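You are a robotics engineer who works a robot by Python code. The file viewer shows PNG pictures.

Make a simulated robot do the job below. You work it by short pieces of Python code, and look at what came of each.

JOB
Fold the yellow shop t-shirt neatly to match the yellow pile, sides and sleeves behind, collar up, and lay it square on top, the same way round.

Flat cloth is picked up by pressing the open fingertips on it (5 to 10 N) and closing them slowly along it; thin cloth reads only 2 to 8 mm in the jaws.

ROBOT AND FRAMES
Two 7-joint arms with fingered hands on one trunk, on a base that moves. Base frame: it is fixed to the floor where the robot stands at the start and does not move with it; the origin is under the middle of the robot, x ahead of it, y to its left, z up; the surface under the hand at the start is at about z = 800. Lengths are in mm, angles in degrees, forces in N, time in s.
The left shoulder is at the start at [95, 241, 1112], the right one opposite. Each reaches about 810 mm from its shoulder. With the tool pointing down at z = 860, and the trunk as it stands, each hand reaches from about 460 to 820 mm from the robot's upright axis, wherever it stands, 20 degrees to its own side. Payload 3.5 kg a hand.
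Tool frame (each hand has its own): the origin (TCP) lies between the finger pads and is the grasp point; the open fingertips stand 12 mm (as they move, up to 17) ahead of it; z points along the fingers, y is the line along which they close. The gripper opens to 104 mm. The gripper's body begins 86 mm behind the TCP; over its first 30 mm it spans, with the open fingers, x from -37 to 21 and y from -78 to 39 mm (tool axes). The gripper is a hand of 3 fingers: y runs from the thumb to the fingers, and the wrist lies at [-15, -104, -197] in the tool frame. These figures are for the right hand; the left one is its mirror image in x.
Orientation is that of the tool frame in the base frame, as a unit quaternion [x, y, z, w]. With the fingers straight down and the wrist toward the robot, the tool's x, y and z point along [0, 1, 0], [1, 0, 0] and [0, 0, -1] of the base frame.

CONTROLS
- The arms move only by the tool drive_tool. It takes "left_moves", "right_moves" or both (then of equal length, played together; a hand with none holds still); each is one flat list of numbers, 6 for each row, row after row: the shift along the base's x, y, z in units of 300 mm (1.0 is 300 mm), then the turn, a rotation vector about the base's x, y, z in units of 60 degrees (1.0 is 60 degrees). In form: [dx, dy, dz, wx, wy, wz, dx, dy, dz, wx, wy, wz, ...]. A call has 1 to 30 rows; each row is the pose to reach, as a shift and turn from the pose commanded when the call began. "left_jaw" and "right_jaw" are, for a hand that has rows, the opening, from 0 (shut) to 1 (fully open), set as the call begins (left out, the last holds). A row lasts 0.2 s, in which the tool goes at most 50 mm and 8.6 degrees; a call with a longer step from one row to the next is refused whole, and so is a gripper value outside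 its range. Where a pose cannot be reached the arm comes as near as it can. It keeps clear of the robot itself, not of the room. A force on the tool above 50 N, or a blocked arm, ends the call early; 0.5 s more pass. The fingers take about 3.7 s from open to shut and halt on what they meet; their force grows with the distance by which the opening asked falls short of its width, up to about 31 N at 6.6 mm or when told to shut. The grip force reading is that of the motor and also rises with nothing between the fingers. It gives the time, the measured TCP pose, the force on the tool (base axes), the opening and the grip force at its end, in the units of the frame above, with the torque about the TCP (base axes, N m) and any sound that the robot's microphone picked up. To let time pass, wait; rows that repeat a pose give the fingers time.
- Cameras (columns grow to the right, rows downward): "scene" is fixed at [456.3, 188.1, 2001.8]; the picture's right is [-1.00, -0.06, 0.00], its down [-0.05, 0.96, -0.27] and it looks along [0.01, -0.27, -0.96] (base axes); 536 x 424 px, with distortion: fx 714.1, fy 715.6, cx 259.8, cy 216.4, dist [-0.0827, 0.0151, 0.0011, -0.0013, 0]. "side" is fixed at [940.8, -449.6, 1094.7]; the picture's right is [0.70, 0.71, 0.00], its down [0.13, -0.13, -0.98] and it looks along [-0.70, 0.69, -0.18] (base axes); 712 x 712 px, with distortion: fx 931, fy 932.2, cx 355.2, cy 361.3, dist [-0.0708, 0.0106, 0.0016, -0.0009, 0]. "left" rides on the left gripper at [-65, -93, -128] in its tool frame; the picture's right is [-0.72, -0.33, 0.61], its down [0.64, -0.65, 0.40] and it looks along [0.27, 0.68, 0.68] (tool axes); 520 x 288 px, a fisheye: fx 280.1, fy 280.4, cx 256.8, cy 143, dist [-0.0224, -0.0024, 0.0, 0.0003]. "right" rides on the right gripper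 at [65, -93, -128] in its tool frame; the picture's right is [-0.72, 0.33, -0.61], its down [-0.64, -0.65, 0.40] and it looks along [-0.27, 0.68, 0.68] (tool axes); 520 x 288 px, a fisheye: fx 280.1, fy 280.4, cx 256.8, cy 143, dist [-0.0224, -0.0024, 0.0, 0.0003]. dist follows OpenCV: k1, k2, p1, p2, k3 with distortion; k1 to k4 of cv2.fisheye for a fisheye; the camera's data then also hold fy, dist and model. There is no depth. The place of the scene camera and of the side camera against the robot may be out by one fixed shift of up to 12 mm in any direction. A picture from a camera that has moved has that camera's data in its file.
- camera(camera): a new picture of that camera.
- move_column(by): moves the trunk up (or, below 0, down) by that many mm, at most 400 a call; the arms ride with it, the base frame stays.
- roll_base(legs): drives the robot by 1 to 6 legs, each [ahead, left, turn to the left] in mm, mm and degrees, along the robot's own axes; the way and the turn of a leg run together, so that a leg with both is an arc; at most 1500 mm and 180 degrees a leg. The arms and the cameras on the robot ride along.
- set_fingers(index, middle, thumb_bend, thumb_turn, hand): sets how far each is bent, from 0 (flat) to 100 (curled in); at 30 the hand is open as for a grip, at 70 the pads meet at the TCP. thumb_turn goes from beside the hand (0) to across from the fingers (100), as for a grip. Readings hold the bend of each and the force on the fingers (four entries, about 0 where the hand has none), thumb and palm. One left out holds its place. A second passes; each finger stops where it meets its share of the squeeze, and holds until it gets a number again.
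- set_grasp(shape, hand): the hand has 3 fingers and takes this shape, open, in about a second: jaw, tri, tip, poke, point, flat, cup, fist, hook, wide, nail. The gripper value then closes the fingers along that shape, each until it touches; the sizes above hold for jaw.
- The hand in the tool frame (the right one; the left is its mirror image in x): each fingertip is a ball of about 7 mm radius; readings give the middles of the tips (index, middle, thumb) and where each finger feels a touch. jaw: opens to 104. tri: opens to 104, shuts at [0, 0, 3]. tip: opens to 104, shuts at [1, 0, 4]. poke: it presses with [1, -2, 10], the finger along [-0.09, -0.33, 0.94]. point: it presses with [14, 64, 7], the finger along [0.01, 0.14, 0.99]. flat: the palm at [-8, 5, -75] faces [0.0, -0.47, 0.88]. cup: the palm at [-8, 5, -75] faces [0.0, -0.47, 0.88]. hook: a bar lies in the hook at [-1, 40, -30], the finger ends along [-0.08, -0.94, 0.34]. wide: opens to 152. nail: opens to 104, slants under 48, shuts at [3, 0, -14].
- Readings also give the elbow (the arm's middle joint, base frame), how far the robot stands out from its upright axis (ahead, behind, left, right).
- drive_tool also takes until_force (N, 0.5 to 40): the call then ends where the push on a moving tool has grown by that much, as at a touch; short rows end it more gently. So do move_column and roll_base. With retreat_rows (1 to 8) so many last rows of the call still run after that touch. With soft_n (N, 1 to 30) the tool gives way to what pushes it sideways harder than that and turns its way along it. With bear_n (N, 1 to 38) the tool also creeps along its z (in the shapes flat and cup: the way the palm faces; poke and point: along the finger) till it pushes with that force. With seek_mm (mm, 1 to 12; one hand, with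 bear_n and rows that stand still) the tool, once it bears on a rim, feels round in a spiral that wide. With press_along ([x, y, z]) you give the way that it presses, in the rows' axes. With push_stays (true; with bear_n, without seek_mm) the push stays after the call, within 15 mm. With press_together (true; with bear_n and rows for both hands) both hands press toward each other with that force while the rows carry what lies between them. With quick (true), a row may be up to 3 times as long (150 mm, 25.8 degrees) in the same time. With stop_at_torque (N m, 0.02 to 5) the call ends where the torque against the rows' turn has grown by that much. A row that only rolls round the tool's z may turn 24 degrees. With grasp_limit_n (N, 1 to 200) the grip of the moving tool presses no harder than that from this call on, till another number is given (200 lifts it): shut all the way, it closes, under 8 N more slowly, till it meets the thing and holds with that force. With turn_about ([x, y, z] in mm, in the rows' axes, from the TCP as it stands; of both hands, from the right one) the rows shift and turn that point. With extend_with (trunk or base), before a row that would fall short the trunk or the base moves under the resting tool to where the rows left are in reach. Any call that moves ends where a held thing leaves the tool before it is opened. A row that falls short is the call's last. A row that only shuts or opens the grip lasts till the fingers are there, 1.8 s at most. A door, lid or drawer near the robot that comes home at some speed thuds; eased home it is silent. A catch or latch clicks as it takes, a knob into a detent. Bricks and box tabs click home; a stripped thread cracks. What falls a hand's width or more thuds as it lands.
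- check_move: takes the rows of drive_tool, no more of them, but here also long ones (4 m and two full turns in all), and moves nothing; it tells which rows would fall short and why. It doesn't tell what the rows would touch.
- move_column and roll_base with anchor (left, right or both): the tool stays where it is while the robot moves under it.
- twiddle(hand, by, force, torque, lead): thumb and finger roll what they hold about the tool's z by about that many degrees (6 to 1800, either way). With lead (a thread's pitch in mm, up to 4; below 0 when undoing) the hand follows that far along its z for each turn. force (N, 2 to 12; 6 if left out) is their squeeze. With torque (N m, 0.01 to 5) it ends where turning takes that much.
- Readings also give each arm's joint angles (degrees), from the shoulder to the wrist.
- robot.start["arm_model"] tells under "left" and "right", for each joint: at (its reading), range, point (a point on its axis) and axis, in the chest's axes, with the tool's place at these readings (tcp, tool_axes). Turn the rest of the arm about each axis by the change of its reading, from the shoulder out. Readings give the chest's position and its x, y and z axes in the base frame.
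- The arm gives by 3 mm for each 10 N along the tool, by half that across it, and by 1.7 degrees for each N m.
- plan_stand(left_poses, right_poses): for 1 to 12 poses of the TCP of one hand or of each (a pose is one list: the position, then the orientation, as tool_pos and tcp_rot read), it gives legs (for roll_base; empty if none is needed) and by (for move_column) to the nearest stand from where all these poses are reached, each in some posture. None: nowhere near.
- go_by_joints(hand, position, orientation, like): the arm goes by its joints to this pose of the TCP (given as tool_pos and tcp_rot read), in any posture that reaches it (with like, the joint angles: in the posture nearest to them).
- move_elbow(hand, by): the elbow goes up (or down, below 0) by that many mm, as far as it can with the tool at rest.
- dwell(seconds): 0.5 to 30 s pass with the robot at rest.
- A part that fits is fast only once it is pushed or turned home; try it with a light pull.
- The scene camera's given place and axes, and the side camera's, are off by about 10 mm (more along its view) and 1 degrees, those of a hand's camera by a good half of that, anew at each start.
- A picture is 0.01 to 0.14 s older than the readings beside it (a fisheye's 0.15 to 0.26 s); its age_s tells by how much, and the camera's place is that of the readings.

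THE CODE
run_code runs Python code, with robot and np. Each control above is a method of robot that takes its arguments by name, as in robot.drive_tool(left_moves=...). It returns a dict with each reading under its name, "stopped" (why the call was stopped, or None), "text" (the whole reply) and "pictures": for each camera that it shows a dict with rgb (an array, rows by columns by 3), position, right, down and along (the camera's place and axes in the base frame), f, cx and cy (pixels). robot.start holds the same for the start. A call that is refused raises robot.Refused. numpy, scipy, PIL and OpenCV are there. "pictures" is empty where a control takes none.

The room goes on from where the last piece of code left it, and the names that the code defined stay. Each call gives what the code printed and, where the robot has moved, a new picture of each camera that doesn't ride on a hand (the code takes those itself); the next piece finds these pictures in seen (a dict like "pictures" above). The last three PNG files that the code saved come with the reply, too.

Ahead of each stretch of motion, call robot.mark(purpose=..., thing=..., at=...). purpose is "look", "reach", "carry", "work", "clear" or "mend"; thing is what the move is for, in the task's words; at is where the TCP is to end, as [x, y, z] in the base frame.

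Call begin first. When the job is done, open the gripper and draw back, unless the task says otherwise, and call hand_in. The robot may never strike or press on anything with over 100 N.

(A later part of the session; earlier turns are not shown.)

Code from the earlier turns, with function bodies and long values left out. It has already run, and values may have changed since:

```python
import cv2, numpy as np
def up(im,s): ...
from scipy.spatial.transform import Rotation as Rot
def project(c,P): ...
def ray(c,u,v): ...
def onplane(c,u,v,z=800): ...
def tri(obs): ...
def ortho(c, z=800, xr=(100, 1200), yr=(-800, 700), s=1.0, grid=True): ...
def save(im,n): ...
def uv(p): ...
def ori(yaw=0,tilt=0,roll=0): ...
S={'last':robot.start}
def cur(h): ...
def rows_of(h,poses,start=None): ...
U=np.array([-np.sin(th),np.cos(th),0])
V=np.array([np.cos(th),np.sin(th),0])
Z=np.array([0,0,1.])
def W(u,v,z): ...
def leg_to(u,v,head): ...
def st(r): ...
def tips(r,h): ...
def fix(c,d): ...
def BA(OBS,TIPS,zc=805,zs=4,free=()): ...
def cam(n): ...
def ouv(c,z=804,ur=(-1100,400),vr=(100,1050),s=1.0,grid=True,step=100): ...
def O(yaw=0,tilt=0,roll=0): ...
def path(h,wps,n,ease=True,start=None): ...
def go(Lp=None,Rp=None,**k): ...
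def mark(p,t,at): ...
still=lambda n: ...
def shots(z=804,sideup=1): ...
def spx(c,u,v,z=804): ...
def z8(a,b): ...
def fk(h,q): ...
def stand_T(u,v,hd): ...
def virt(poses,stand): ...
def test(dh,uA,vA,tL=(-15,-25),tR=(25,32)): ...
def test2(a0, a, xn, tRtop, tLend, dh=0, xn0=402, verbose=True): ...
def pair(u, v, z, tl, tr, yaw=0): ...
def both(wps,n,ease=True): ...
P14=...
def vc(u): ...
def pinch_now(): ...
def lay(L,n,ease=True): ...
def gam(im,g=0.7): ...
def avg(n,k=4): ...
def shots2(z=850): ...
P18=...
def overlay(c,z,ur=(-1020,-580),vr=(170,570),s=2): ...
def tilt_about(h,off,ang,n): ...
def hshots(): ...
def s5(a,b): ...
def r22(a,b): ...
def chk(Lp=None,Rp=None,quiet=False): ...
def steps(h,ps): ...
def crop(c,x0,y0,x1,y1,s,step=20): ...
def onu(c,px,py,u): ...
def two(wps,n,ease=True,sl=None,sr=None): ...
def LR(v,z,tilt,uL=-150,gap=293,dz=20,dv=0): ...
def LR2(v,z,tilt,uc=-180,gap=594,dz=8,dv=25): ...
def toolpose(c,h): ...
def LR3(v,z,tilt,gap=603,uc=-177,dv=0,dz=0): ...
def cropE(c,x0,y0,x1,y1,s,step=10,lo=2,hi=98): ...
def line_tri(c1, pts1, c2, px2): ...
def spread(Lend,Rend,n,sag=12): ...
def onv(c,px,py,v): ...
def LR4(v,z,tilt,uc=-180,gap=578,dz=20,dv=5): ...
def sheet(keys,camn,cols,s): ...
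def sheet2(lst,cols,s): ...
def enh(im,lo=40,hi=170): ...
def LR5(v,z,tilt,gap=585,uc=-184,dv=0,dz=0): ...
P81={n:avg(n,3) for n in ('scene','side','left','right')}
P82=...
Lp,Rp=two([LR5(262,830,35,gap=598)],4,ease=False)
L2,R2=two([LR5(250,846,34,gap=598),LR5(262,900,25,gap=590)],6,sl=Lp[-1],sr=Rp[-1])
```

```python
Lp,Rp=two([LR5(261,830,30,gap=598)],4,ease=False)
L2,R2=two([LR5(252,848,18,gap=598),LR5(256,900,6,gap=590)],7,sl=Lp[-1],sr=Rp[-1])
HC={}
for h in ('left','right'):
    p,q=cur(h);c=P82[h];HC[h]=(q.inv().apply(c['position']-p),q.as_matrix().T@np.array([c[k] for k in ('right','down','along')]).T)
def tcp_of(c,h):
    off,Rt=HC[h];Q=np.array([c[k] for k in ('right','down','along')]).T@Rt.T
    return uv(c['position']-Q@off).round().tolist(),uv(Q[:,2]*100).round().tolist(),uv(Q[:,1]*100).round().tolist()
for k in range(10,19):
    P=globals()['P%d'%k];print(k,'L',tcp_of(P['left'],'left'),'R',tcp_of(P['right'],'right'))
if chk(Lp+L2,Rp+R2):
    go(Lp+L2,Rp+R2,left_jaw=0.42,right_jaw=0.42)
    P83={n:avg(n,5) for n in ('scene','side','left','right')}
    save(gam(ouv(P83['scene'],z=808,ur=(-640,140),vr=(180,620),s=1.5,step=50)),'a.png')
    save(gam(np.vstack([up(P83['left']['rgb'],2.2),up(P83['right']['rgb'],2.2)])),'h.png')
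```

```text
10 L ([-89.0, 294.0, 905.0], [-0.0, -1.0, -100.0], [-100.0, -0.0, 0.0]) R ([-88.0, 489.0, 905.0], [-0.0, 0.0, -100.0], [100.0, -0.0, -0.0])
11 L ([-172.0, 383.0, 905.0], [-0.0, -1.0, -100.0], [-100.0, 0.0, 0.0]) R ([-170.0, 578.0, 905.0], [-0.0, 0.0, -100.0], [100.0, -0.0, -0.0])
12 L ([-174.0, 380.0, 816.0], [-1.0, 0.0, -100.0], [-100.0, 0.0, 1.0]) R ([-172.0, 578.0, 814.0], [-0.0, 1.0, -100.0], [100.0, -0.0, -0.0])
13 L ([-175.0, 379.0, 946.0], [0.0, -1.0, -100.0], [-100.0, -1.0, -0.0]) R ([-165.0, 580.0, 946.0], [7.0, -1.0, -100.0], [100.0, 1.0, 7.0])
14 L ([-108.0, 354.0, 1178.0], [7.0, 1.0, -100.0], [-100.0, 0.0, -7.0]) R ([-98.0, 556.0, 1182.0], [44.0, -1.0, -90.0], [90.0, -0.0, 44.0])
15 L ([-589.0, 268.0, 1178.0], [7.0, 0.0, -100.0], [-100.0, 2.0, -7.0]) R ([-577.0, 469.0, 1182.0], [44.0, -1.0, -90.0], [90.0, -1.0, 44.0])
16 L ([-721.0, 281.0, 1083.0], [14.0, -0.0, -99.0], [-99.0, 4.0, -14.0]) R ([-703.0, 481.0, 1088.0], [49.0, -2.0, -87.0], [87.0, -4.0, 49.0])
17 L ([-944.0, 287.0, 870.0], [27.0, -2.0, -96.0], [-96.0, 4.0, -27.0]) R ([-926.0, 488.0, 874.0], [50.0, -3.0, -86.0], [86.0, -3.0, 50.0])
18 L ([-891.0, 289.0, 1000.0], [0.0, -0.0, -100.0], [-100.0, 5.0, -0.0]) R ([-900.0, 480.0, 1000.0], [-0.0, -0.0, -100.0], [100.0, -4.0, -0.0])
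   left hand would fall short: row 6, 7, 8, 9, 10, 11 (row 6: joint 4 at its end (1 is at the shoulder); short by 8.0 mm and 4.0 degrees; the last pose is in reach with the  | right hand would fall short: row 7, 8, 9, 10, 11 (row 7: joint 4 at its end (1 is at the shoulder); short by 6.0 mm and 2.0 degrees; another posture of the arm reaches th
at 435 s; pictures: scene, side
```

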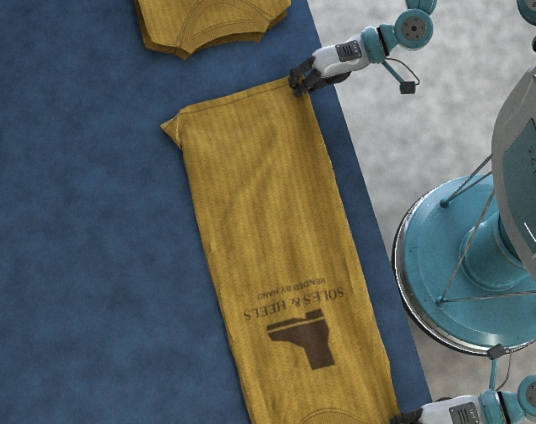

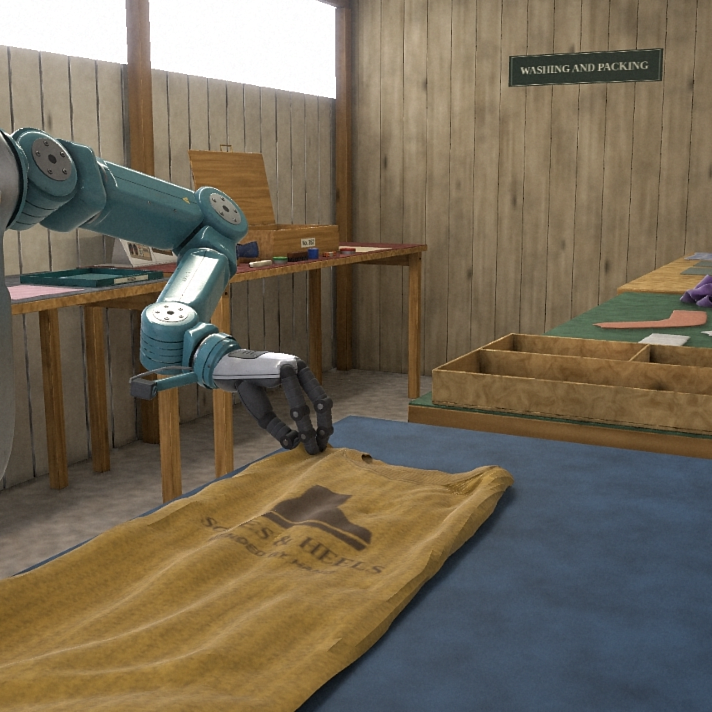

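```python
Lp,Rp=two([LR5(264,829,33,gap=600)],4,ease=False)
done=False
for wp in ([LR5(260,846,26,gap=660),LR5(280,905,15,gap=690)],[LR5(264,846,28,gap=660),LR5(290,905,15,gap=690)],[LR5(268,846,28,gap=660),LR5(305,905,15,gap=690)]):
    L2,R2=two(wp,7,sl=Lp[-1],sr=Rp[-1])
    if chk(Lp+L2,Rp+R2):
        done=True;break
if done:
    mark('clear','yellow t-shirt',R2[-1][0])
    go(Lp+L2,Rp+R2,left_jaw=0.42,right_jaw=0.42)
    P83={n:avg(n,5) for n in ('scene','side','left','right')}
    save(gam(ouv(P83['scene'],z=808,ur=(-640,140),vr=(180,620),s=1.5,step=50)),'a.png')
    save(gam(np.vstack([up(P83['left']['rgb'],2.2),up(P83['right']['rgb'],2.2)])),'h.png')
```

```text
left hand would fall short: row 8 (row 8: joint 4 at its end (1 is at the shoulder); short by 16.0 mm and 3.0 degrees; another posture of the arm reaches the last pose; w
   every row is in reach
t 437.7 stopped None
  left uvz [160.8 290.2 904.4] F(uvz) [-0.2  1.3 -0.7] w 43.7 g 0.1 ff [0.0, 0.0, 0.1, 0.0, 0.0, 0.1]
  right uvz [-529.7  290.7  905.8] F(uvz) [ 0.5 -0.  -1. ] w 43.5 g 0.0 ff [0.1, 0.0, 0.0, 0.0, 0.0, 0.0]
at 438 s; pictures: scene, side, a.png, h.png
```

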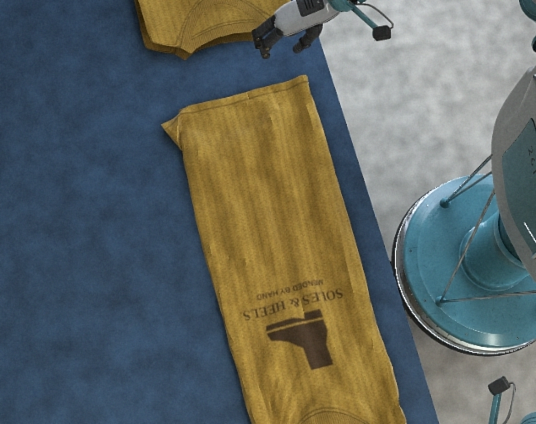

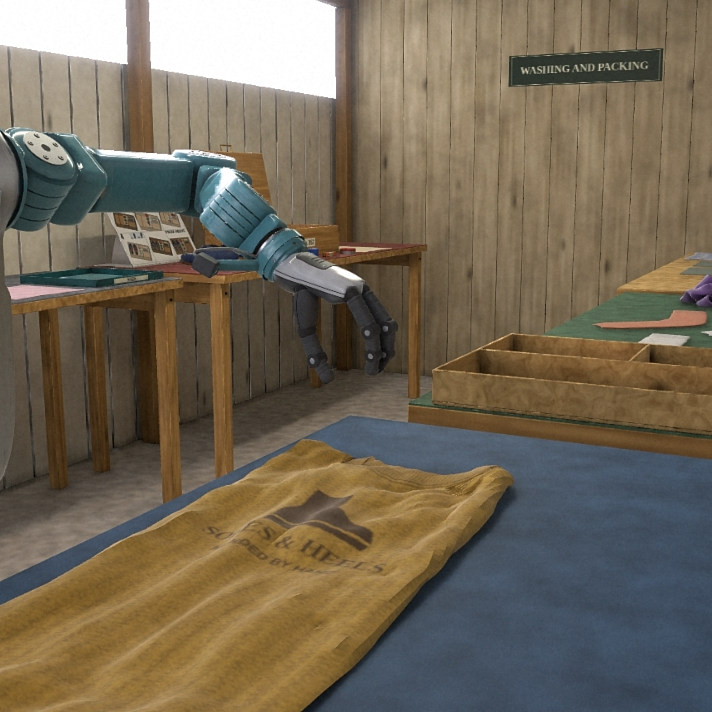

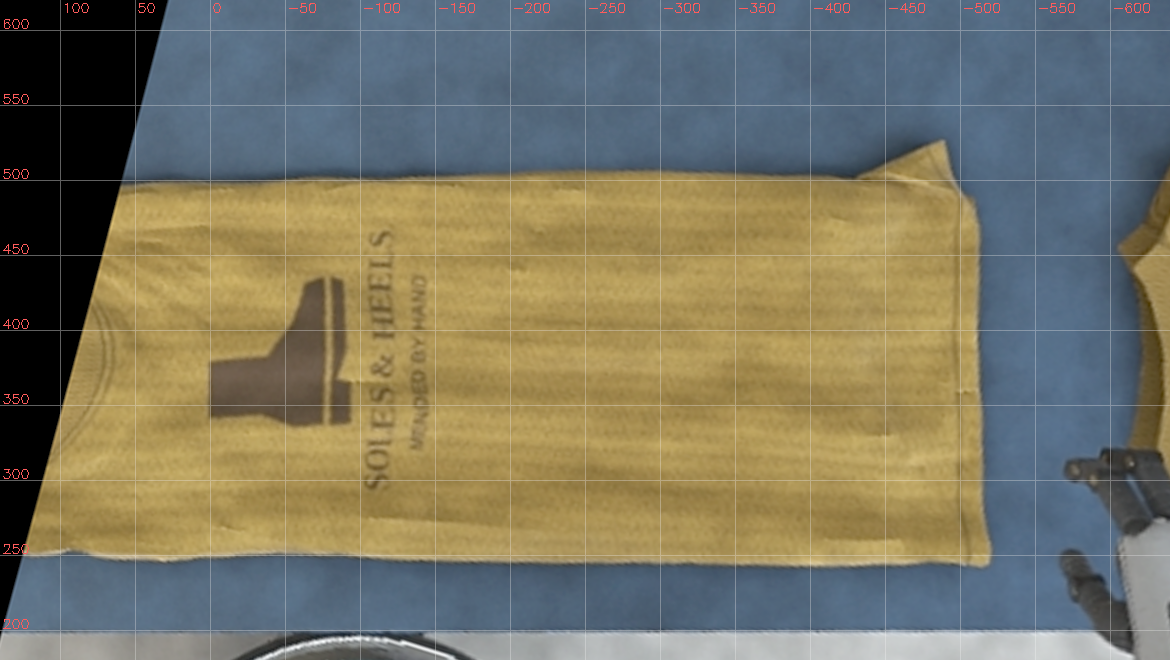

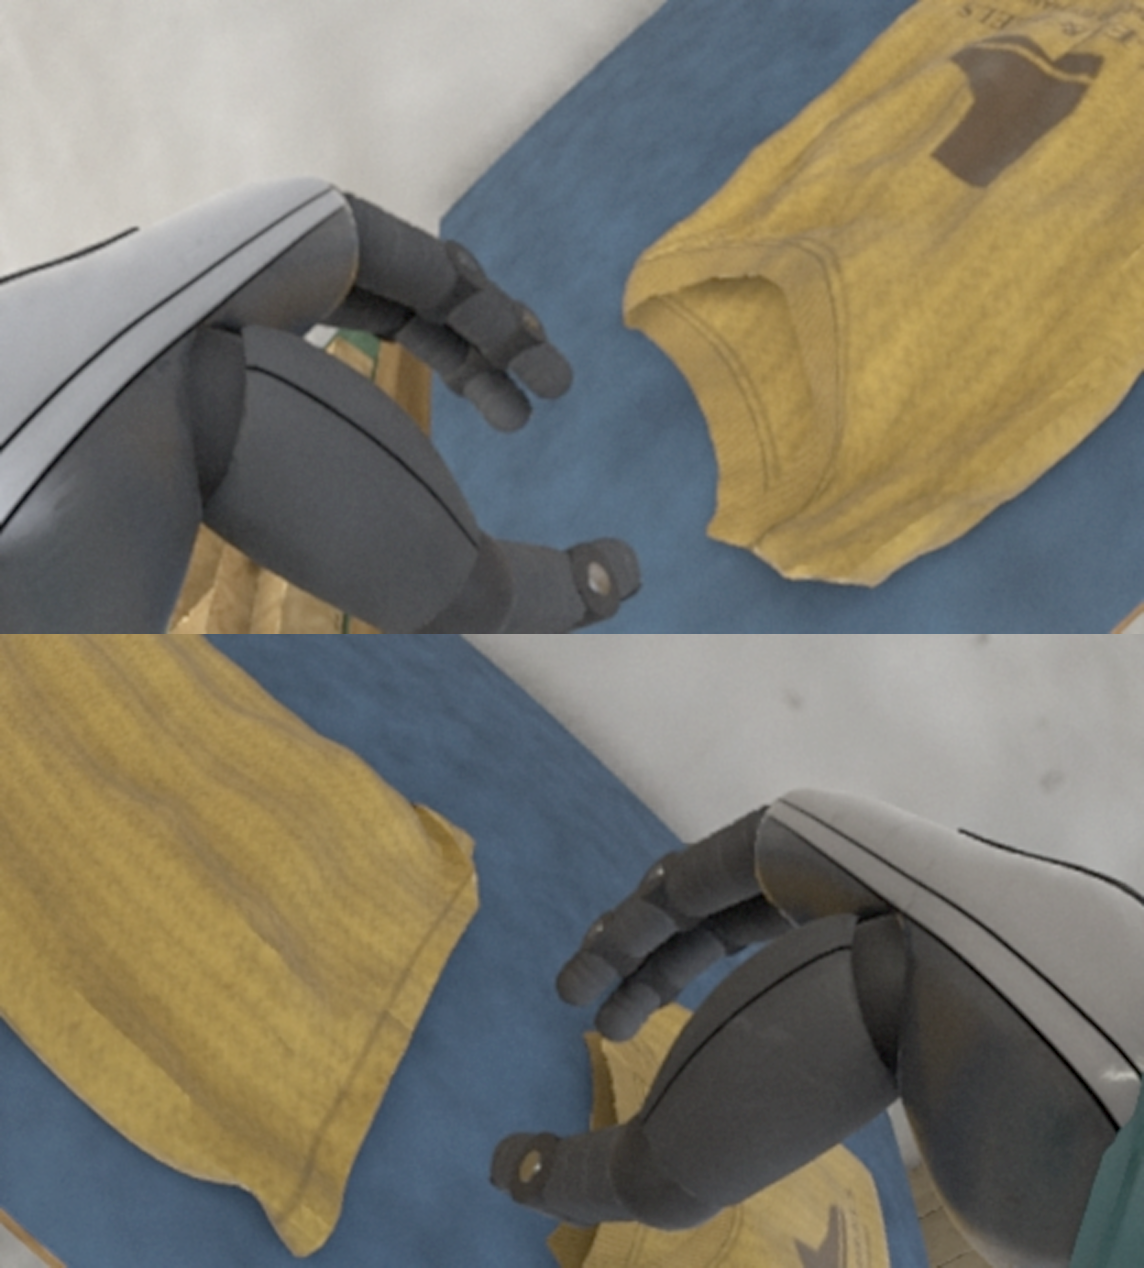

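```python
a=gam(ouv(P83['left'],z=812,ur=(-100,220),vr=(200,560),s=2.5,step=20))
save(a,'a.png')
save(crop(P83['side'],180,400,560,620,3.2,step=20),'b.png')
save(np.hstack([overlay(P18['right'],855),overlay(P18['scene'],850)]),'c.png')
```

```text
at 438 s; pictures: a.png, b.png, c.png
```

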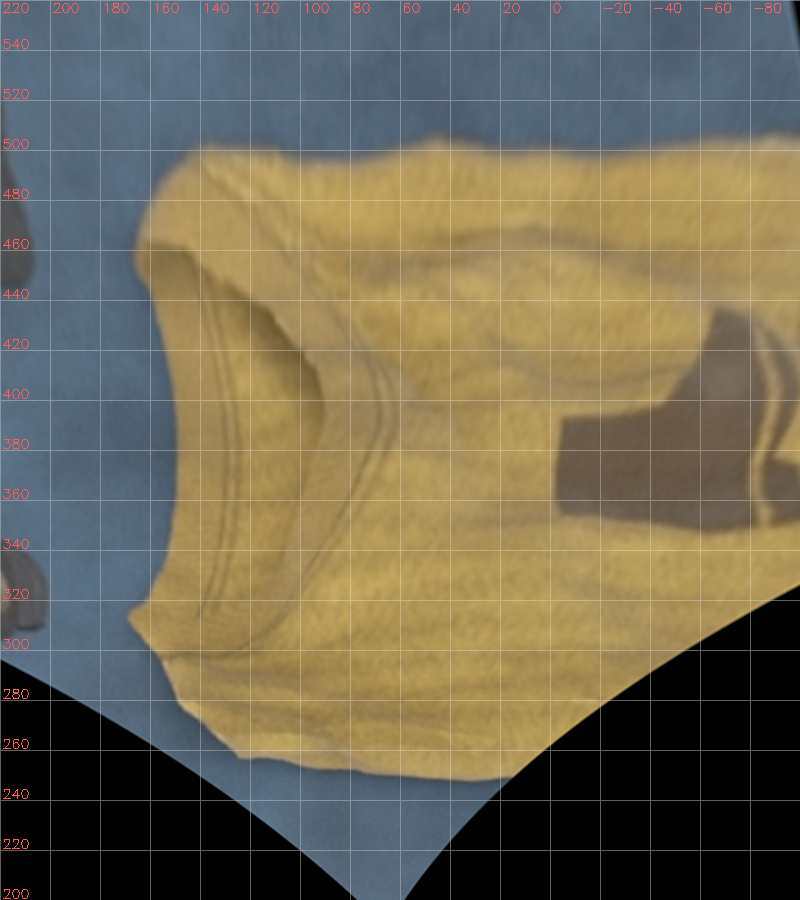

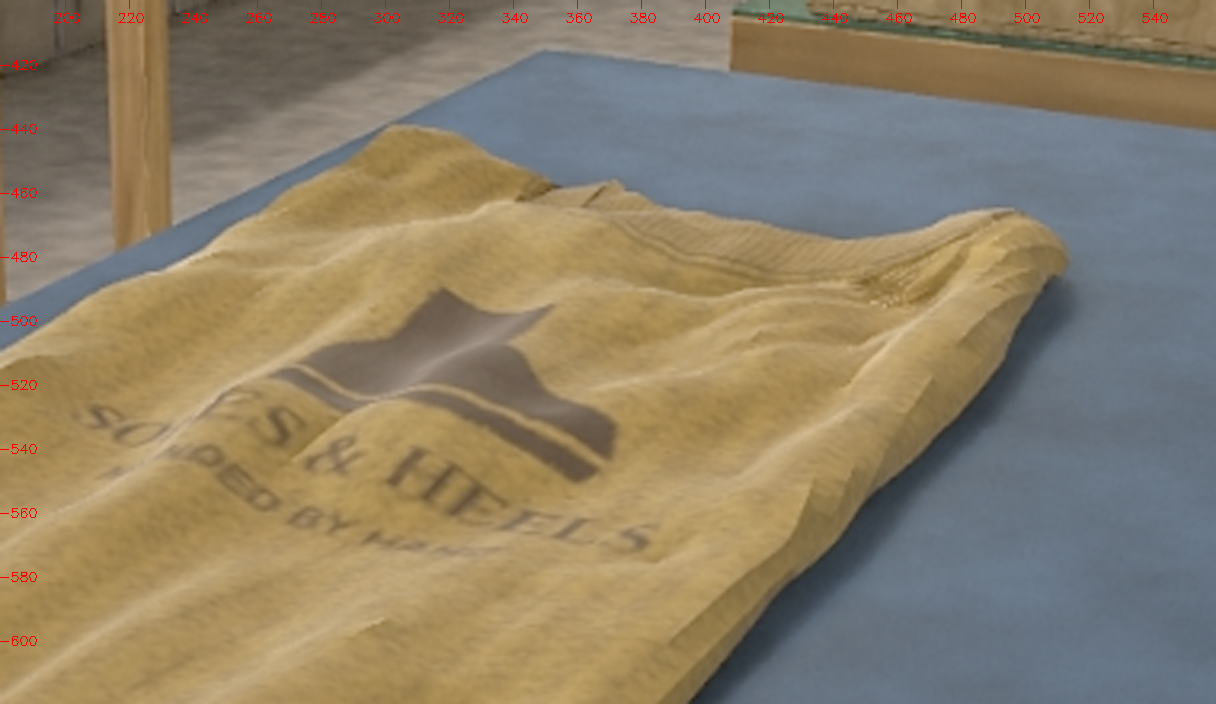

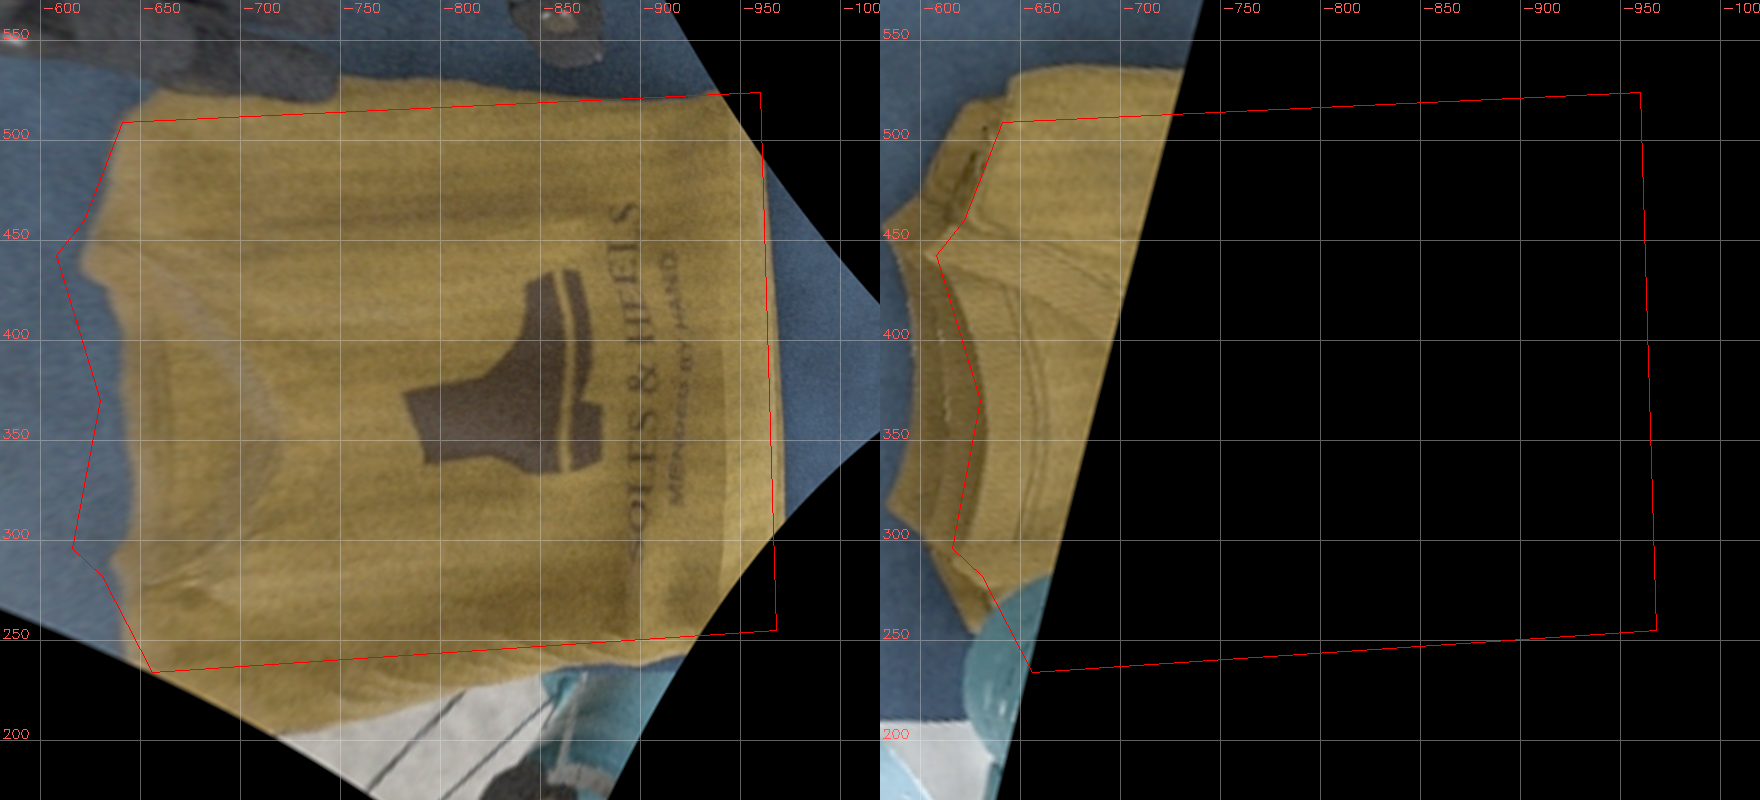

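```python
def HP(u,v,z,tl,tr,g=150,yaw=0,du=0,dz=0):
    d=Rot.from_euler('z',yaw,degrees=True).apply(V)*g/2;c=W(u,v,z)
    return (c-d,O(-90+yaw,tl)),(c+d+U*du+Z*dz,O(90+yaw,tr))
stand1=(-180,-95,18.2)
Lp=path('left',[(W(40,300,935),O(-40,5)),(W(-187,312,900),O(-90,0))],16)
def vchk(poses,stand):
    return chk(virt([p[0] for p in poses],stand),virt([p[1] for p in poses],stand))
print(vchk([HP(-187,387,900,0,0),HP(-187,387,815,0,0),HP(-180,387,950,0,5),HP(-130,380,1100,-3,18),HP(-40,380,1182,-4,26)],stand1))
print(vchk([HP(-187,387,900,0,0),HP(-187,387,815,0,0),HP(-180,387,950,0,5),HP(-130,380,1100,-3,18),HP(-40,380,1182,-4,26),HP(-165,390,1085,-8,29,yaw=2.5),HP(-385,396,872,-16,30,yaw=2.5)],stand1))
```

```text
every row is in reach
True
   every row is in reach
True
at 438 s; pictures: scene, side
```

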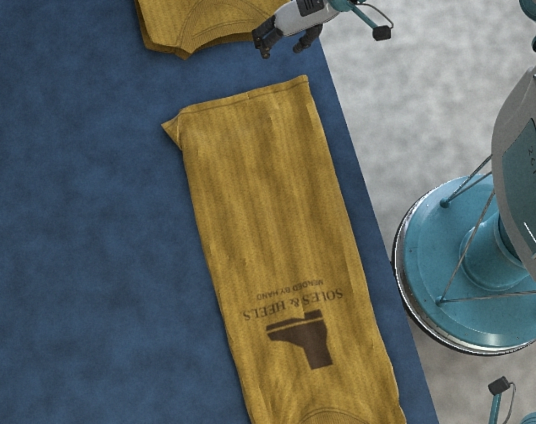

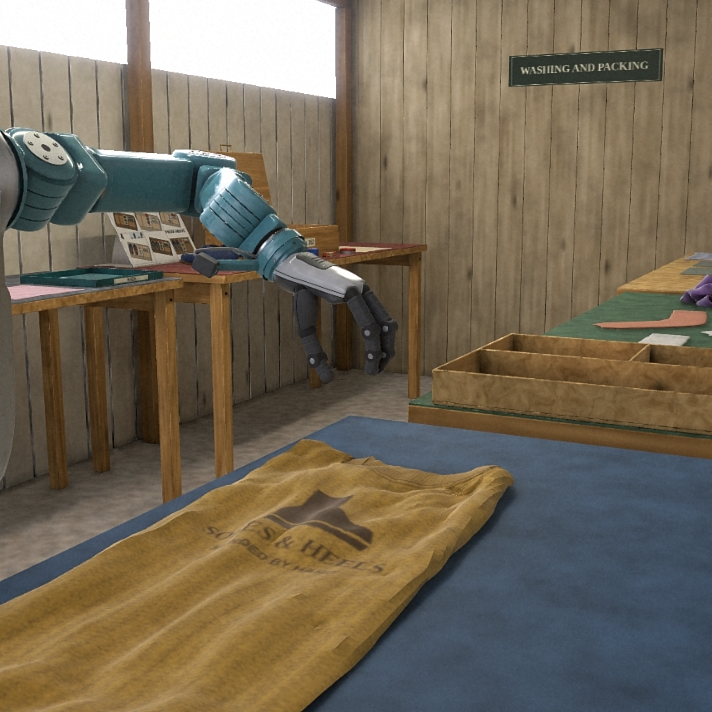

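```python
mark('reach','yellow t-shirt: half fold line',W(-187,462,816))
st(robot.roll_base(legs=[leg_to(*stand1)]))
x,y,h=S['last']['robot x, y, heading'];print(uv(np.array([x,y,0])),h)
Lg,Rg=HP(-187,387,880,0,0)
Lp=path('left',[(W(-10,345,925),O(-45,6)),Lg],17)
Rp=path('right',[(W(-370,440,925),O(45,6)),Rg],17)
print(steps('left',Lp),steps('right',Rp))
if chk(Lp,Rp):
    go(Lp,Rp,left_jaw=0.52,right_jaw=0.52)
    P84={n:avg(n,3) for n in ('scene','side','left','right')}
    save(gam(np.vstack([up(P84['left']['rgb'],2.2),up(P84['right']['rgb'],2.2)])),'h.png')
```

```text
t 439.1 stopped None
  left uvz [154.7 378.2 904.3] F(uvz) [ 0.1  1.7 -0.3] w 43.7 g 0.1 ff [0.0, 0.0, 0.1, 0.0, 0.0, 0.0]
  right uvz [-535.4  385.   904.9] F(uvz) [ 0.7  0.  -1. ] w 43.5 g 0.1 ff [0.1, 0.1, 0.1, 0.1, 0.0, 0.0]
[-180.9  -91.5    0. ] 18.4
(np.float64(25.8), np.float64(6.7)) (np.float64(26.2), np.float64(6.7))
   every row is in reach
t 442.9 stopped None
  left uvz [-187.   312.   880.5] F(uvz) [-0.3  0.9 -0.7] w 52.5 g 0.0 ff [0.0, 0.1, 0.1, 0.0, 0.0, 0.0]
  right uvz [-186.8  462.1  880.2] F(uvz) [-0.1 -0.3  0. ] w 52.4 g 0.2 ff [0.0, 0.0, 0.0, 0.1, 0.0, 0.0]
at 443 s; pictures: scene, side, h.png
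```

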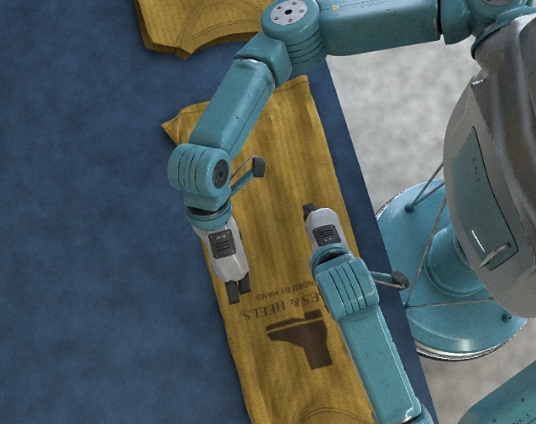

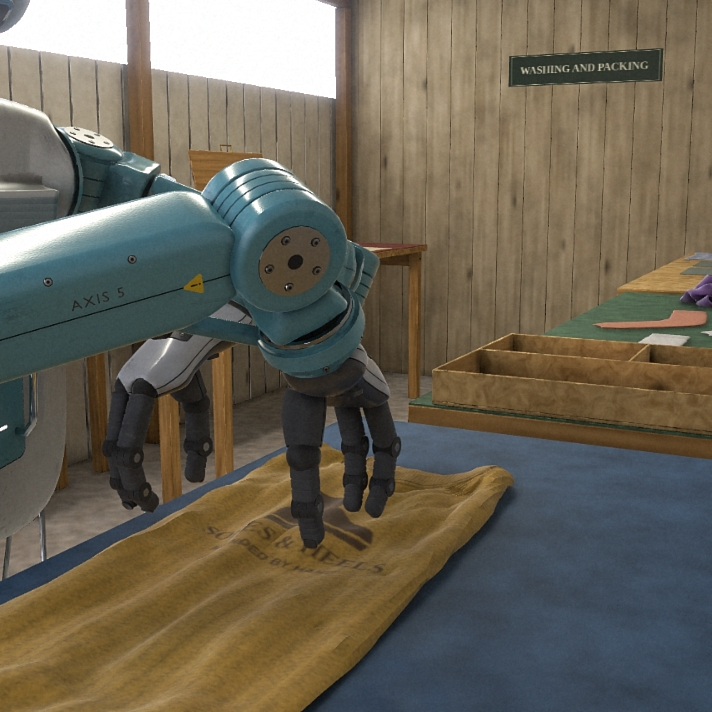

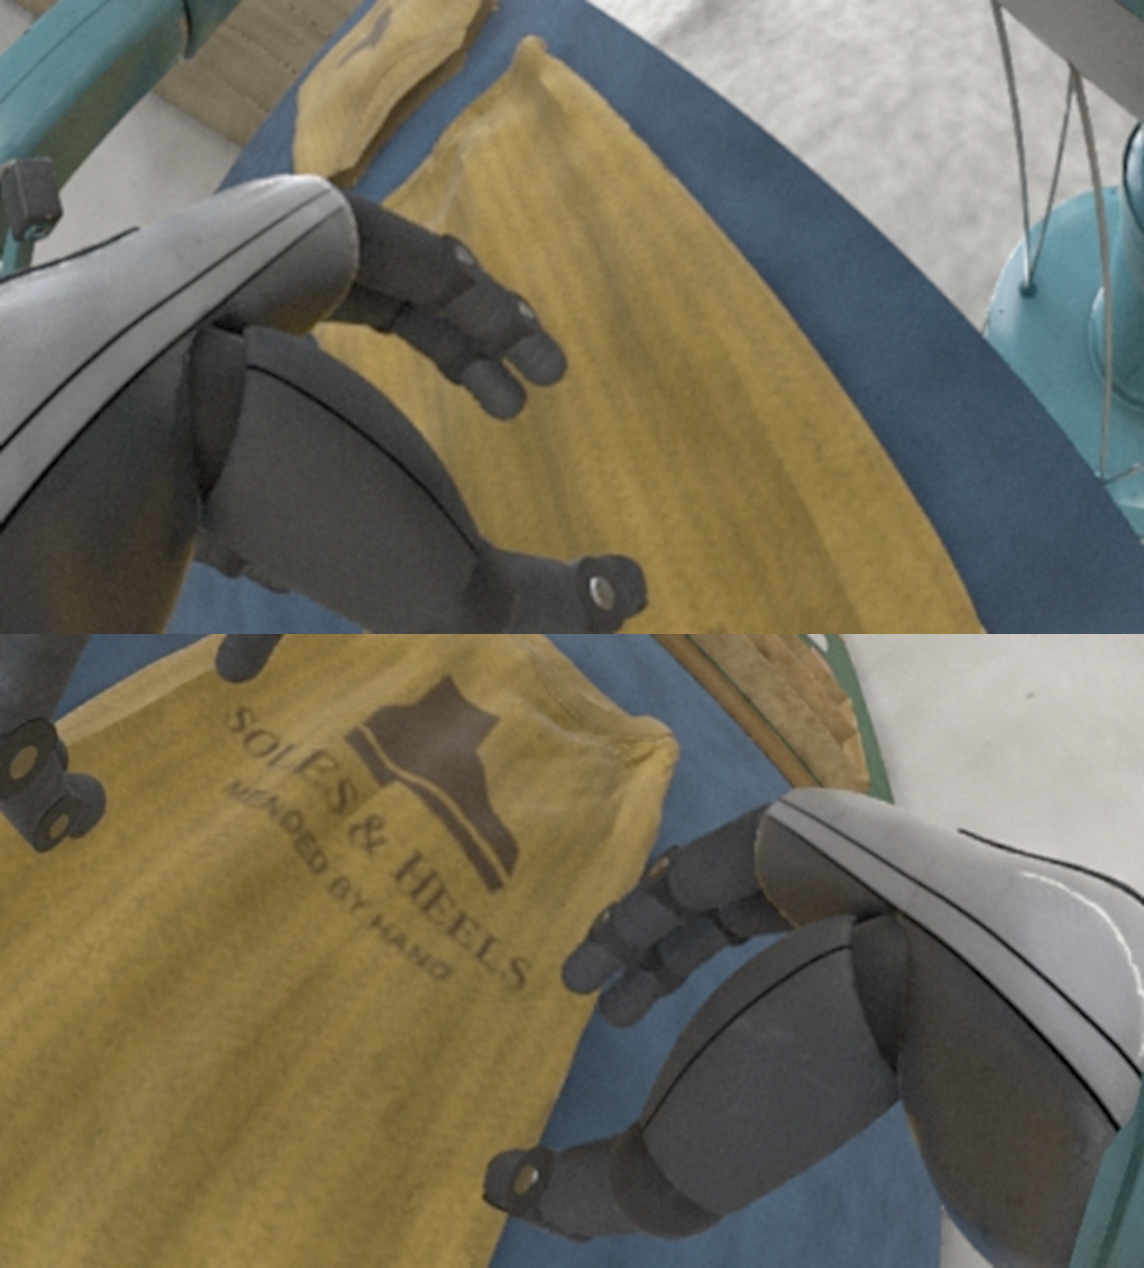

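```python
Lg,Rg=HP(-187,387,819,0,0)
Lp=path('left',[Lg],6);Rp=path('right',[Rg],6)
go(Lp,Rp)
st(robot.drive_tool(left_moves=still(3),right_moves=still(3),bear_n=7))
st(robot.drive_tool(left_moves=still(9),right_moves=still(9),bear_n=7,left_jaw=0,right_jaw=0))
P85={n:avg(n,3) for n in ('scene','side','left','right')}
save(gam(np.vstack([up(P85['left']['rgb'],2.2),up(P85['right']['rgb'],2.2)])),'h.png')
print(S['last']['left_fingertips'],S['last']['right_fingertips'])
```

```text
t 444.6 stopped None
  left uvz [-187.2  311.9  818.9] F(uvz) [-0.4  0.7 -0.2] w 52.5 g 0.1 ff [0.0, 0.0, 0.1, 0.0, 0.1, 0.0]
  right uvz [-187.2  461.8  819.4] F(uvz) [ 0.2 -0.6  0.8] w 52.4 g 0.1 ff [0.0, 0.0, 0.1, 0.0, 0.0, 0.0]
t 445.5 stopped None
  left uvz [-187.6  312.1  815.1] F(uvz) [-0.6  0.6  7.2] w 53.1 g 0.0 ff [0.0, 0.0, 0.0, 0.0, 0.0, 0.0]
  right uvz [-186.9  461.7  815.4] F(uvz) [-0.3 -0.5  5.5] w 52.8 g 0.1 ff [0.0, 0.1, 0.1, 0.0, 0.1, 0.0]
t 450.2 stopped None
  left uvz [-187.3  312.   815.1] F(uvz) [-1.   1.7  7.3] w 0.0 g 31.3 ff [0.0, 0.1, 0.1, 0.1, 0.0, 0.0]
  right uvz [-186.5  462.2  816. ] F(uvz) [-0.4 -1.   7.2] w 0.0 g 31.3 ff [0.0, 0.0, 0.0, 0.0, 0.1, 0.0]
[[-6.0, 5.4, 3.7], [10.4, 3.2, 2.6], [-0.9, -11.8, 2.7]] [[6.6, 0.6, 3.8], [-10.8, 2.1, 2.9], [0.1, -12.9, 2.4]]
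at 450 s; pictures: scene, side, h.png
```

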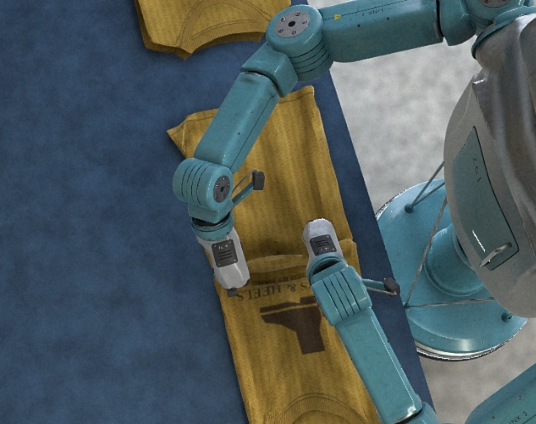

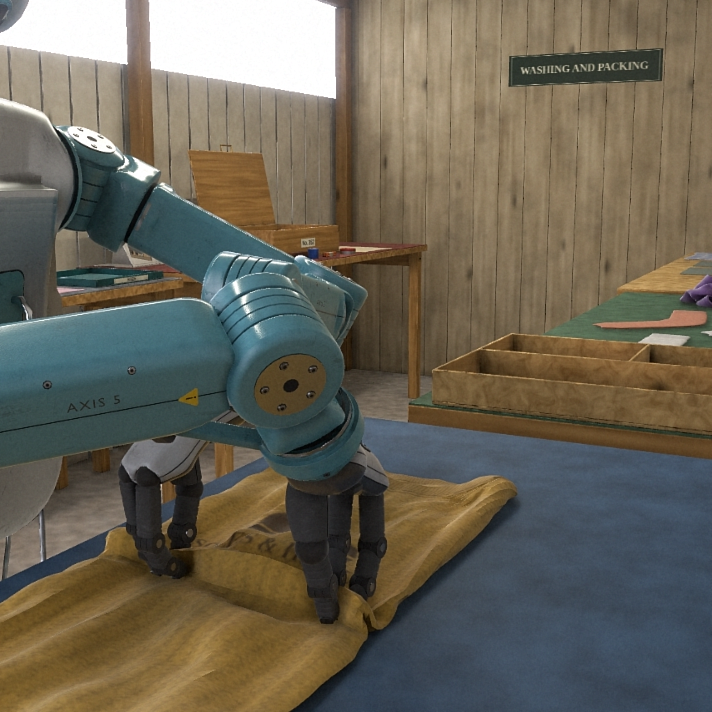

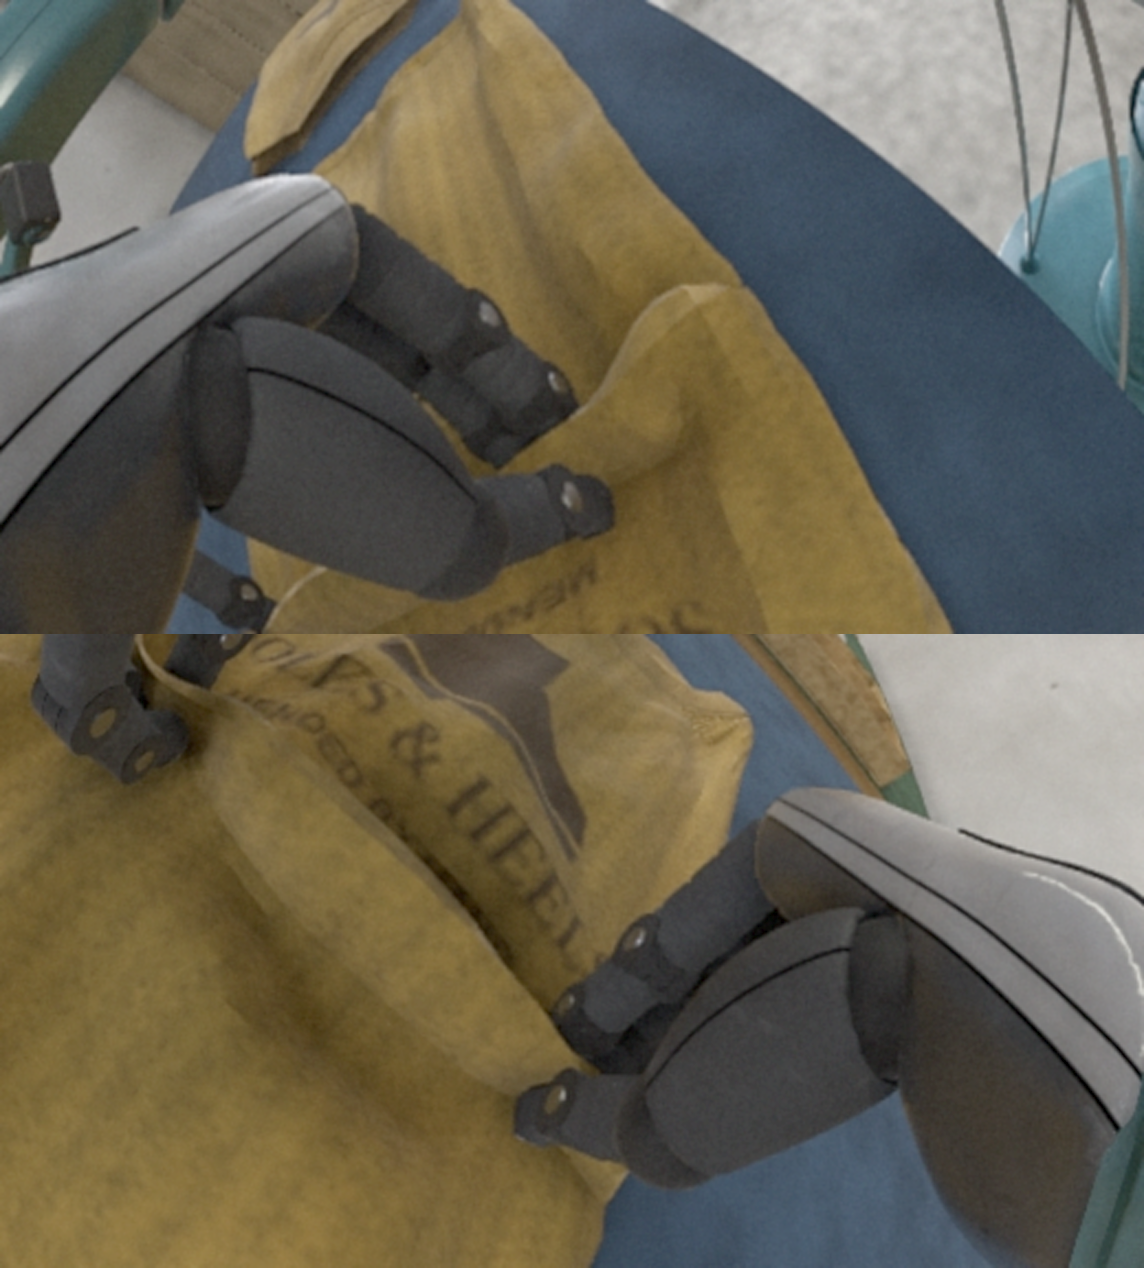

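```python
mark('work','yellow t-shirt: fold in half',W(-110,458,1182))
Lp,Rp=two([HP(-187,387,870,0,0,g=152,du=5),HP(-184,387,950,0,4,g=154,du=9)],9)
print(steps('left',Lp),steps('right',Rp))
if chk(Lp,Rp):
    go(Lp,Rp)
    P86={n:avg(n,3) for n in ('scene','side','left','right')}
    save(gam(np.vstack([up(P86['left']['rgb'],2.2),up(P86['right']['rgb'],2.2)])),'h.png')
```

```text
(np.float64(18.7), np.float64(0.1)) (np.float64(18.6), np.float64(0.9))
   every row is in reach
t 453.3 stopped None
  left uvz [-183.3  309.8  946.5] F(uvz) [-0.7  0.8 -1.5] w 0.0 g 31.1 ff [0.0, 0.0, 0.0, 0.0, 0.1, 0.0]
  right uvz [-174.8  462.8  946.6] F(uvz) [ 0.  -0.7 -0.2] w 0.0 g 31.1 ff [0.0, 0.0, 0.0, 0.0, 0.0, 0.0]
at 453 s; pictures: scene, side, h.png
```

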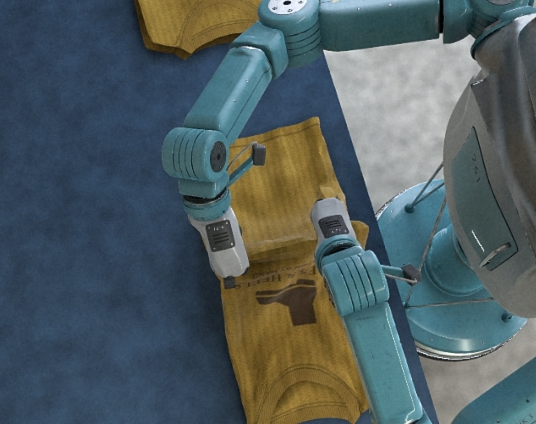

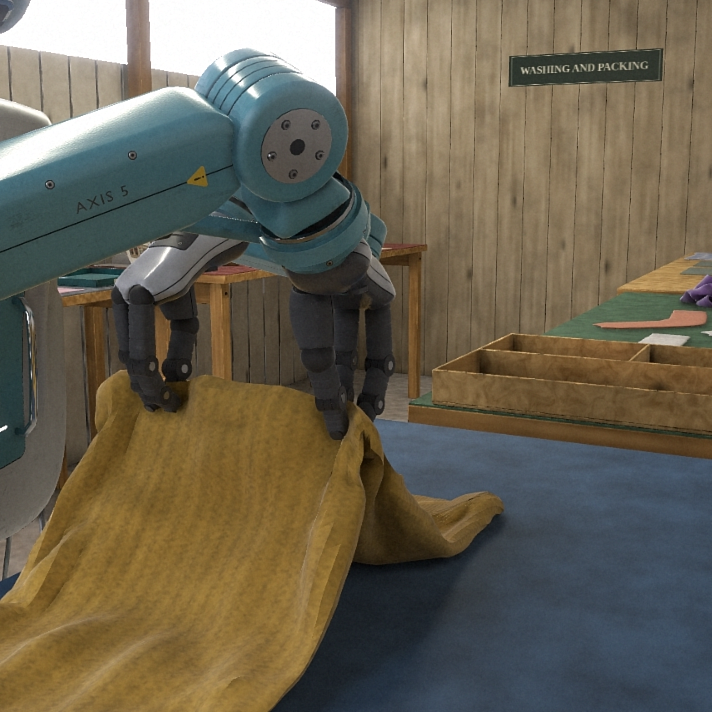

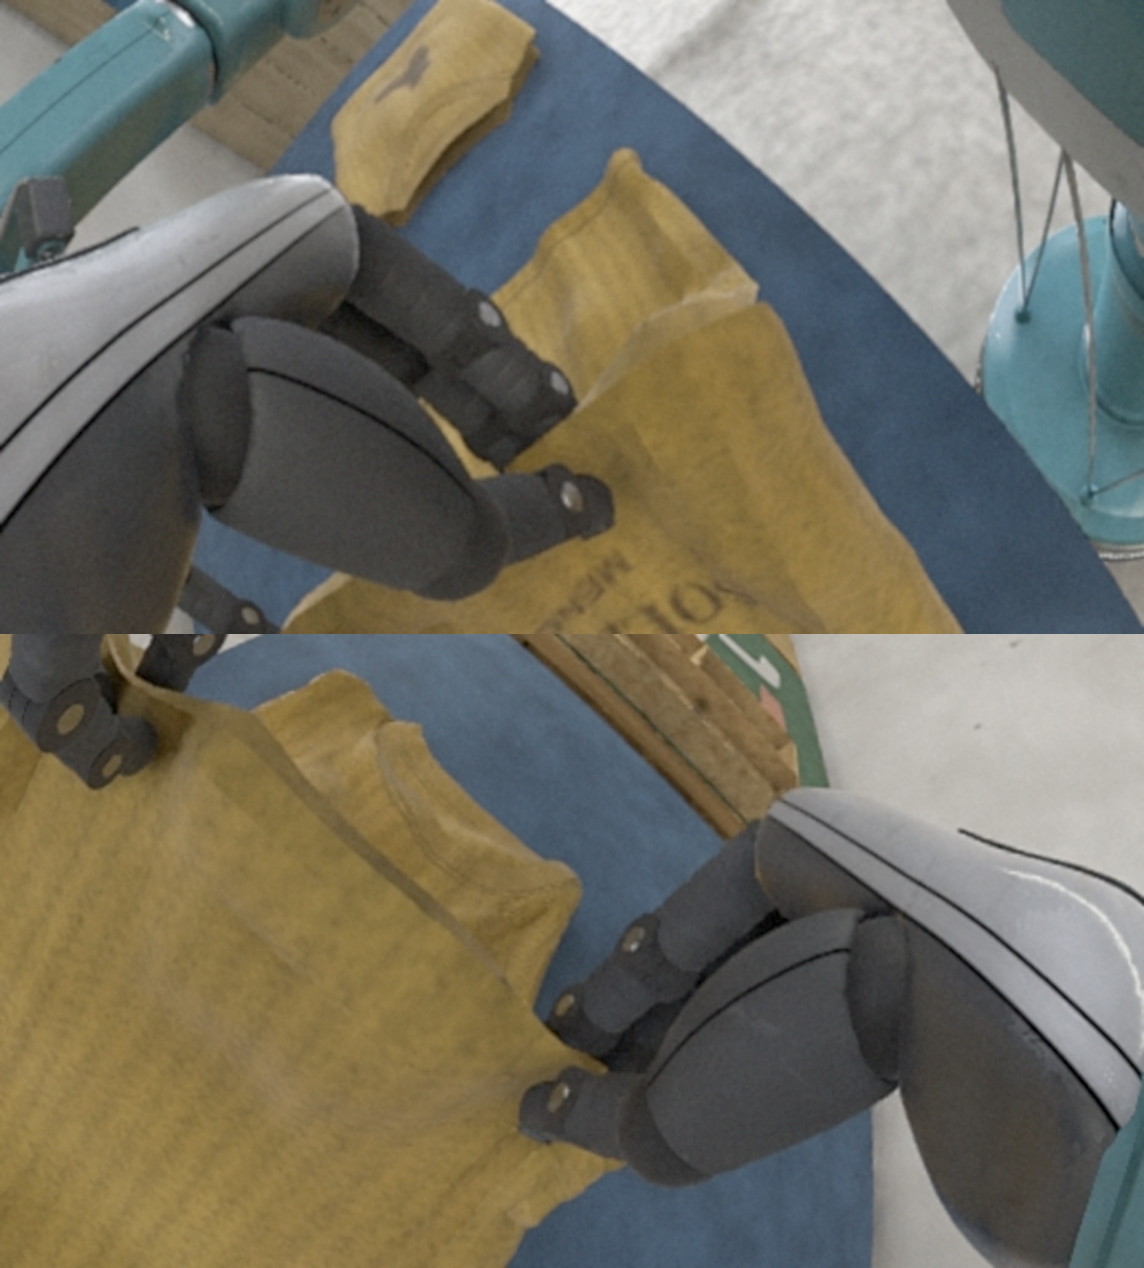

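```python
Lp,Rp=two([HP(-140,385,1070,-2,15,g=154,du=8,dz=2),HP(-50,380,1182,-4,26,g=154,du=8,dz=4)],16)
print(steps('left',Lp),steps('right',Rp))
if chk(Lp,Rp):
    go(Lp,Rp)
    P87={n:avg(n,2) for n in ('scene','side','left','right')}
    save(gam(np.vstack([up(P87['left']['rgb'],2.2),up(P87['right']['rgb'],2.2)])),'h.png')
    save(np.hstack([gam(up(P14['scene']['rgb'][200:424,100:400],2.6)),gam(up(P87['scene']['rgb'][200:424,130:430],2.6))]),'a.png')
```

```text
(np.float64(20.7), np.float64(0.4)) (np.float64(21.0), np.float64(1.8))
   every row is in reach
t 457.0 stopped None
  left uvz [ -50.5  302.8 1181.9] F(uvz) [-0.7  1.  -2. ] w 0.0 g 31.3 ff [0.0, 0.0, 0.0, 0.0, 0.0, 0.0]
  right uvz [ -42.1  456.4 1185.1] F(uvz) [ 0.6 -1.1 -0.4] w 0.0 g 31.1 ff [0.0, 0.0, 0.0, 0.0, 0.0, 0.0]
at 458 s; pictures: scene, side, h.png, a.png
```

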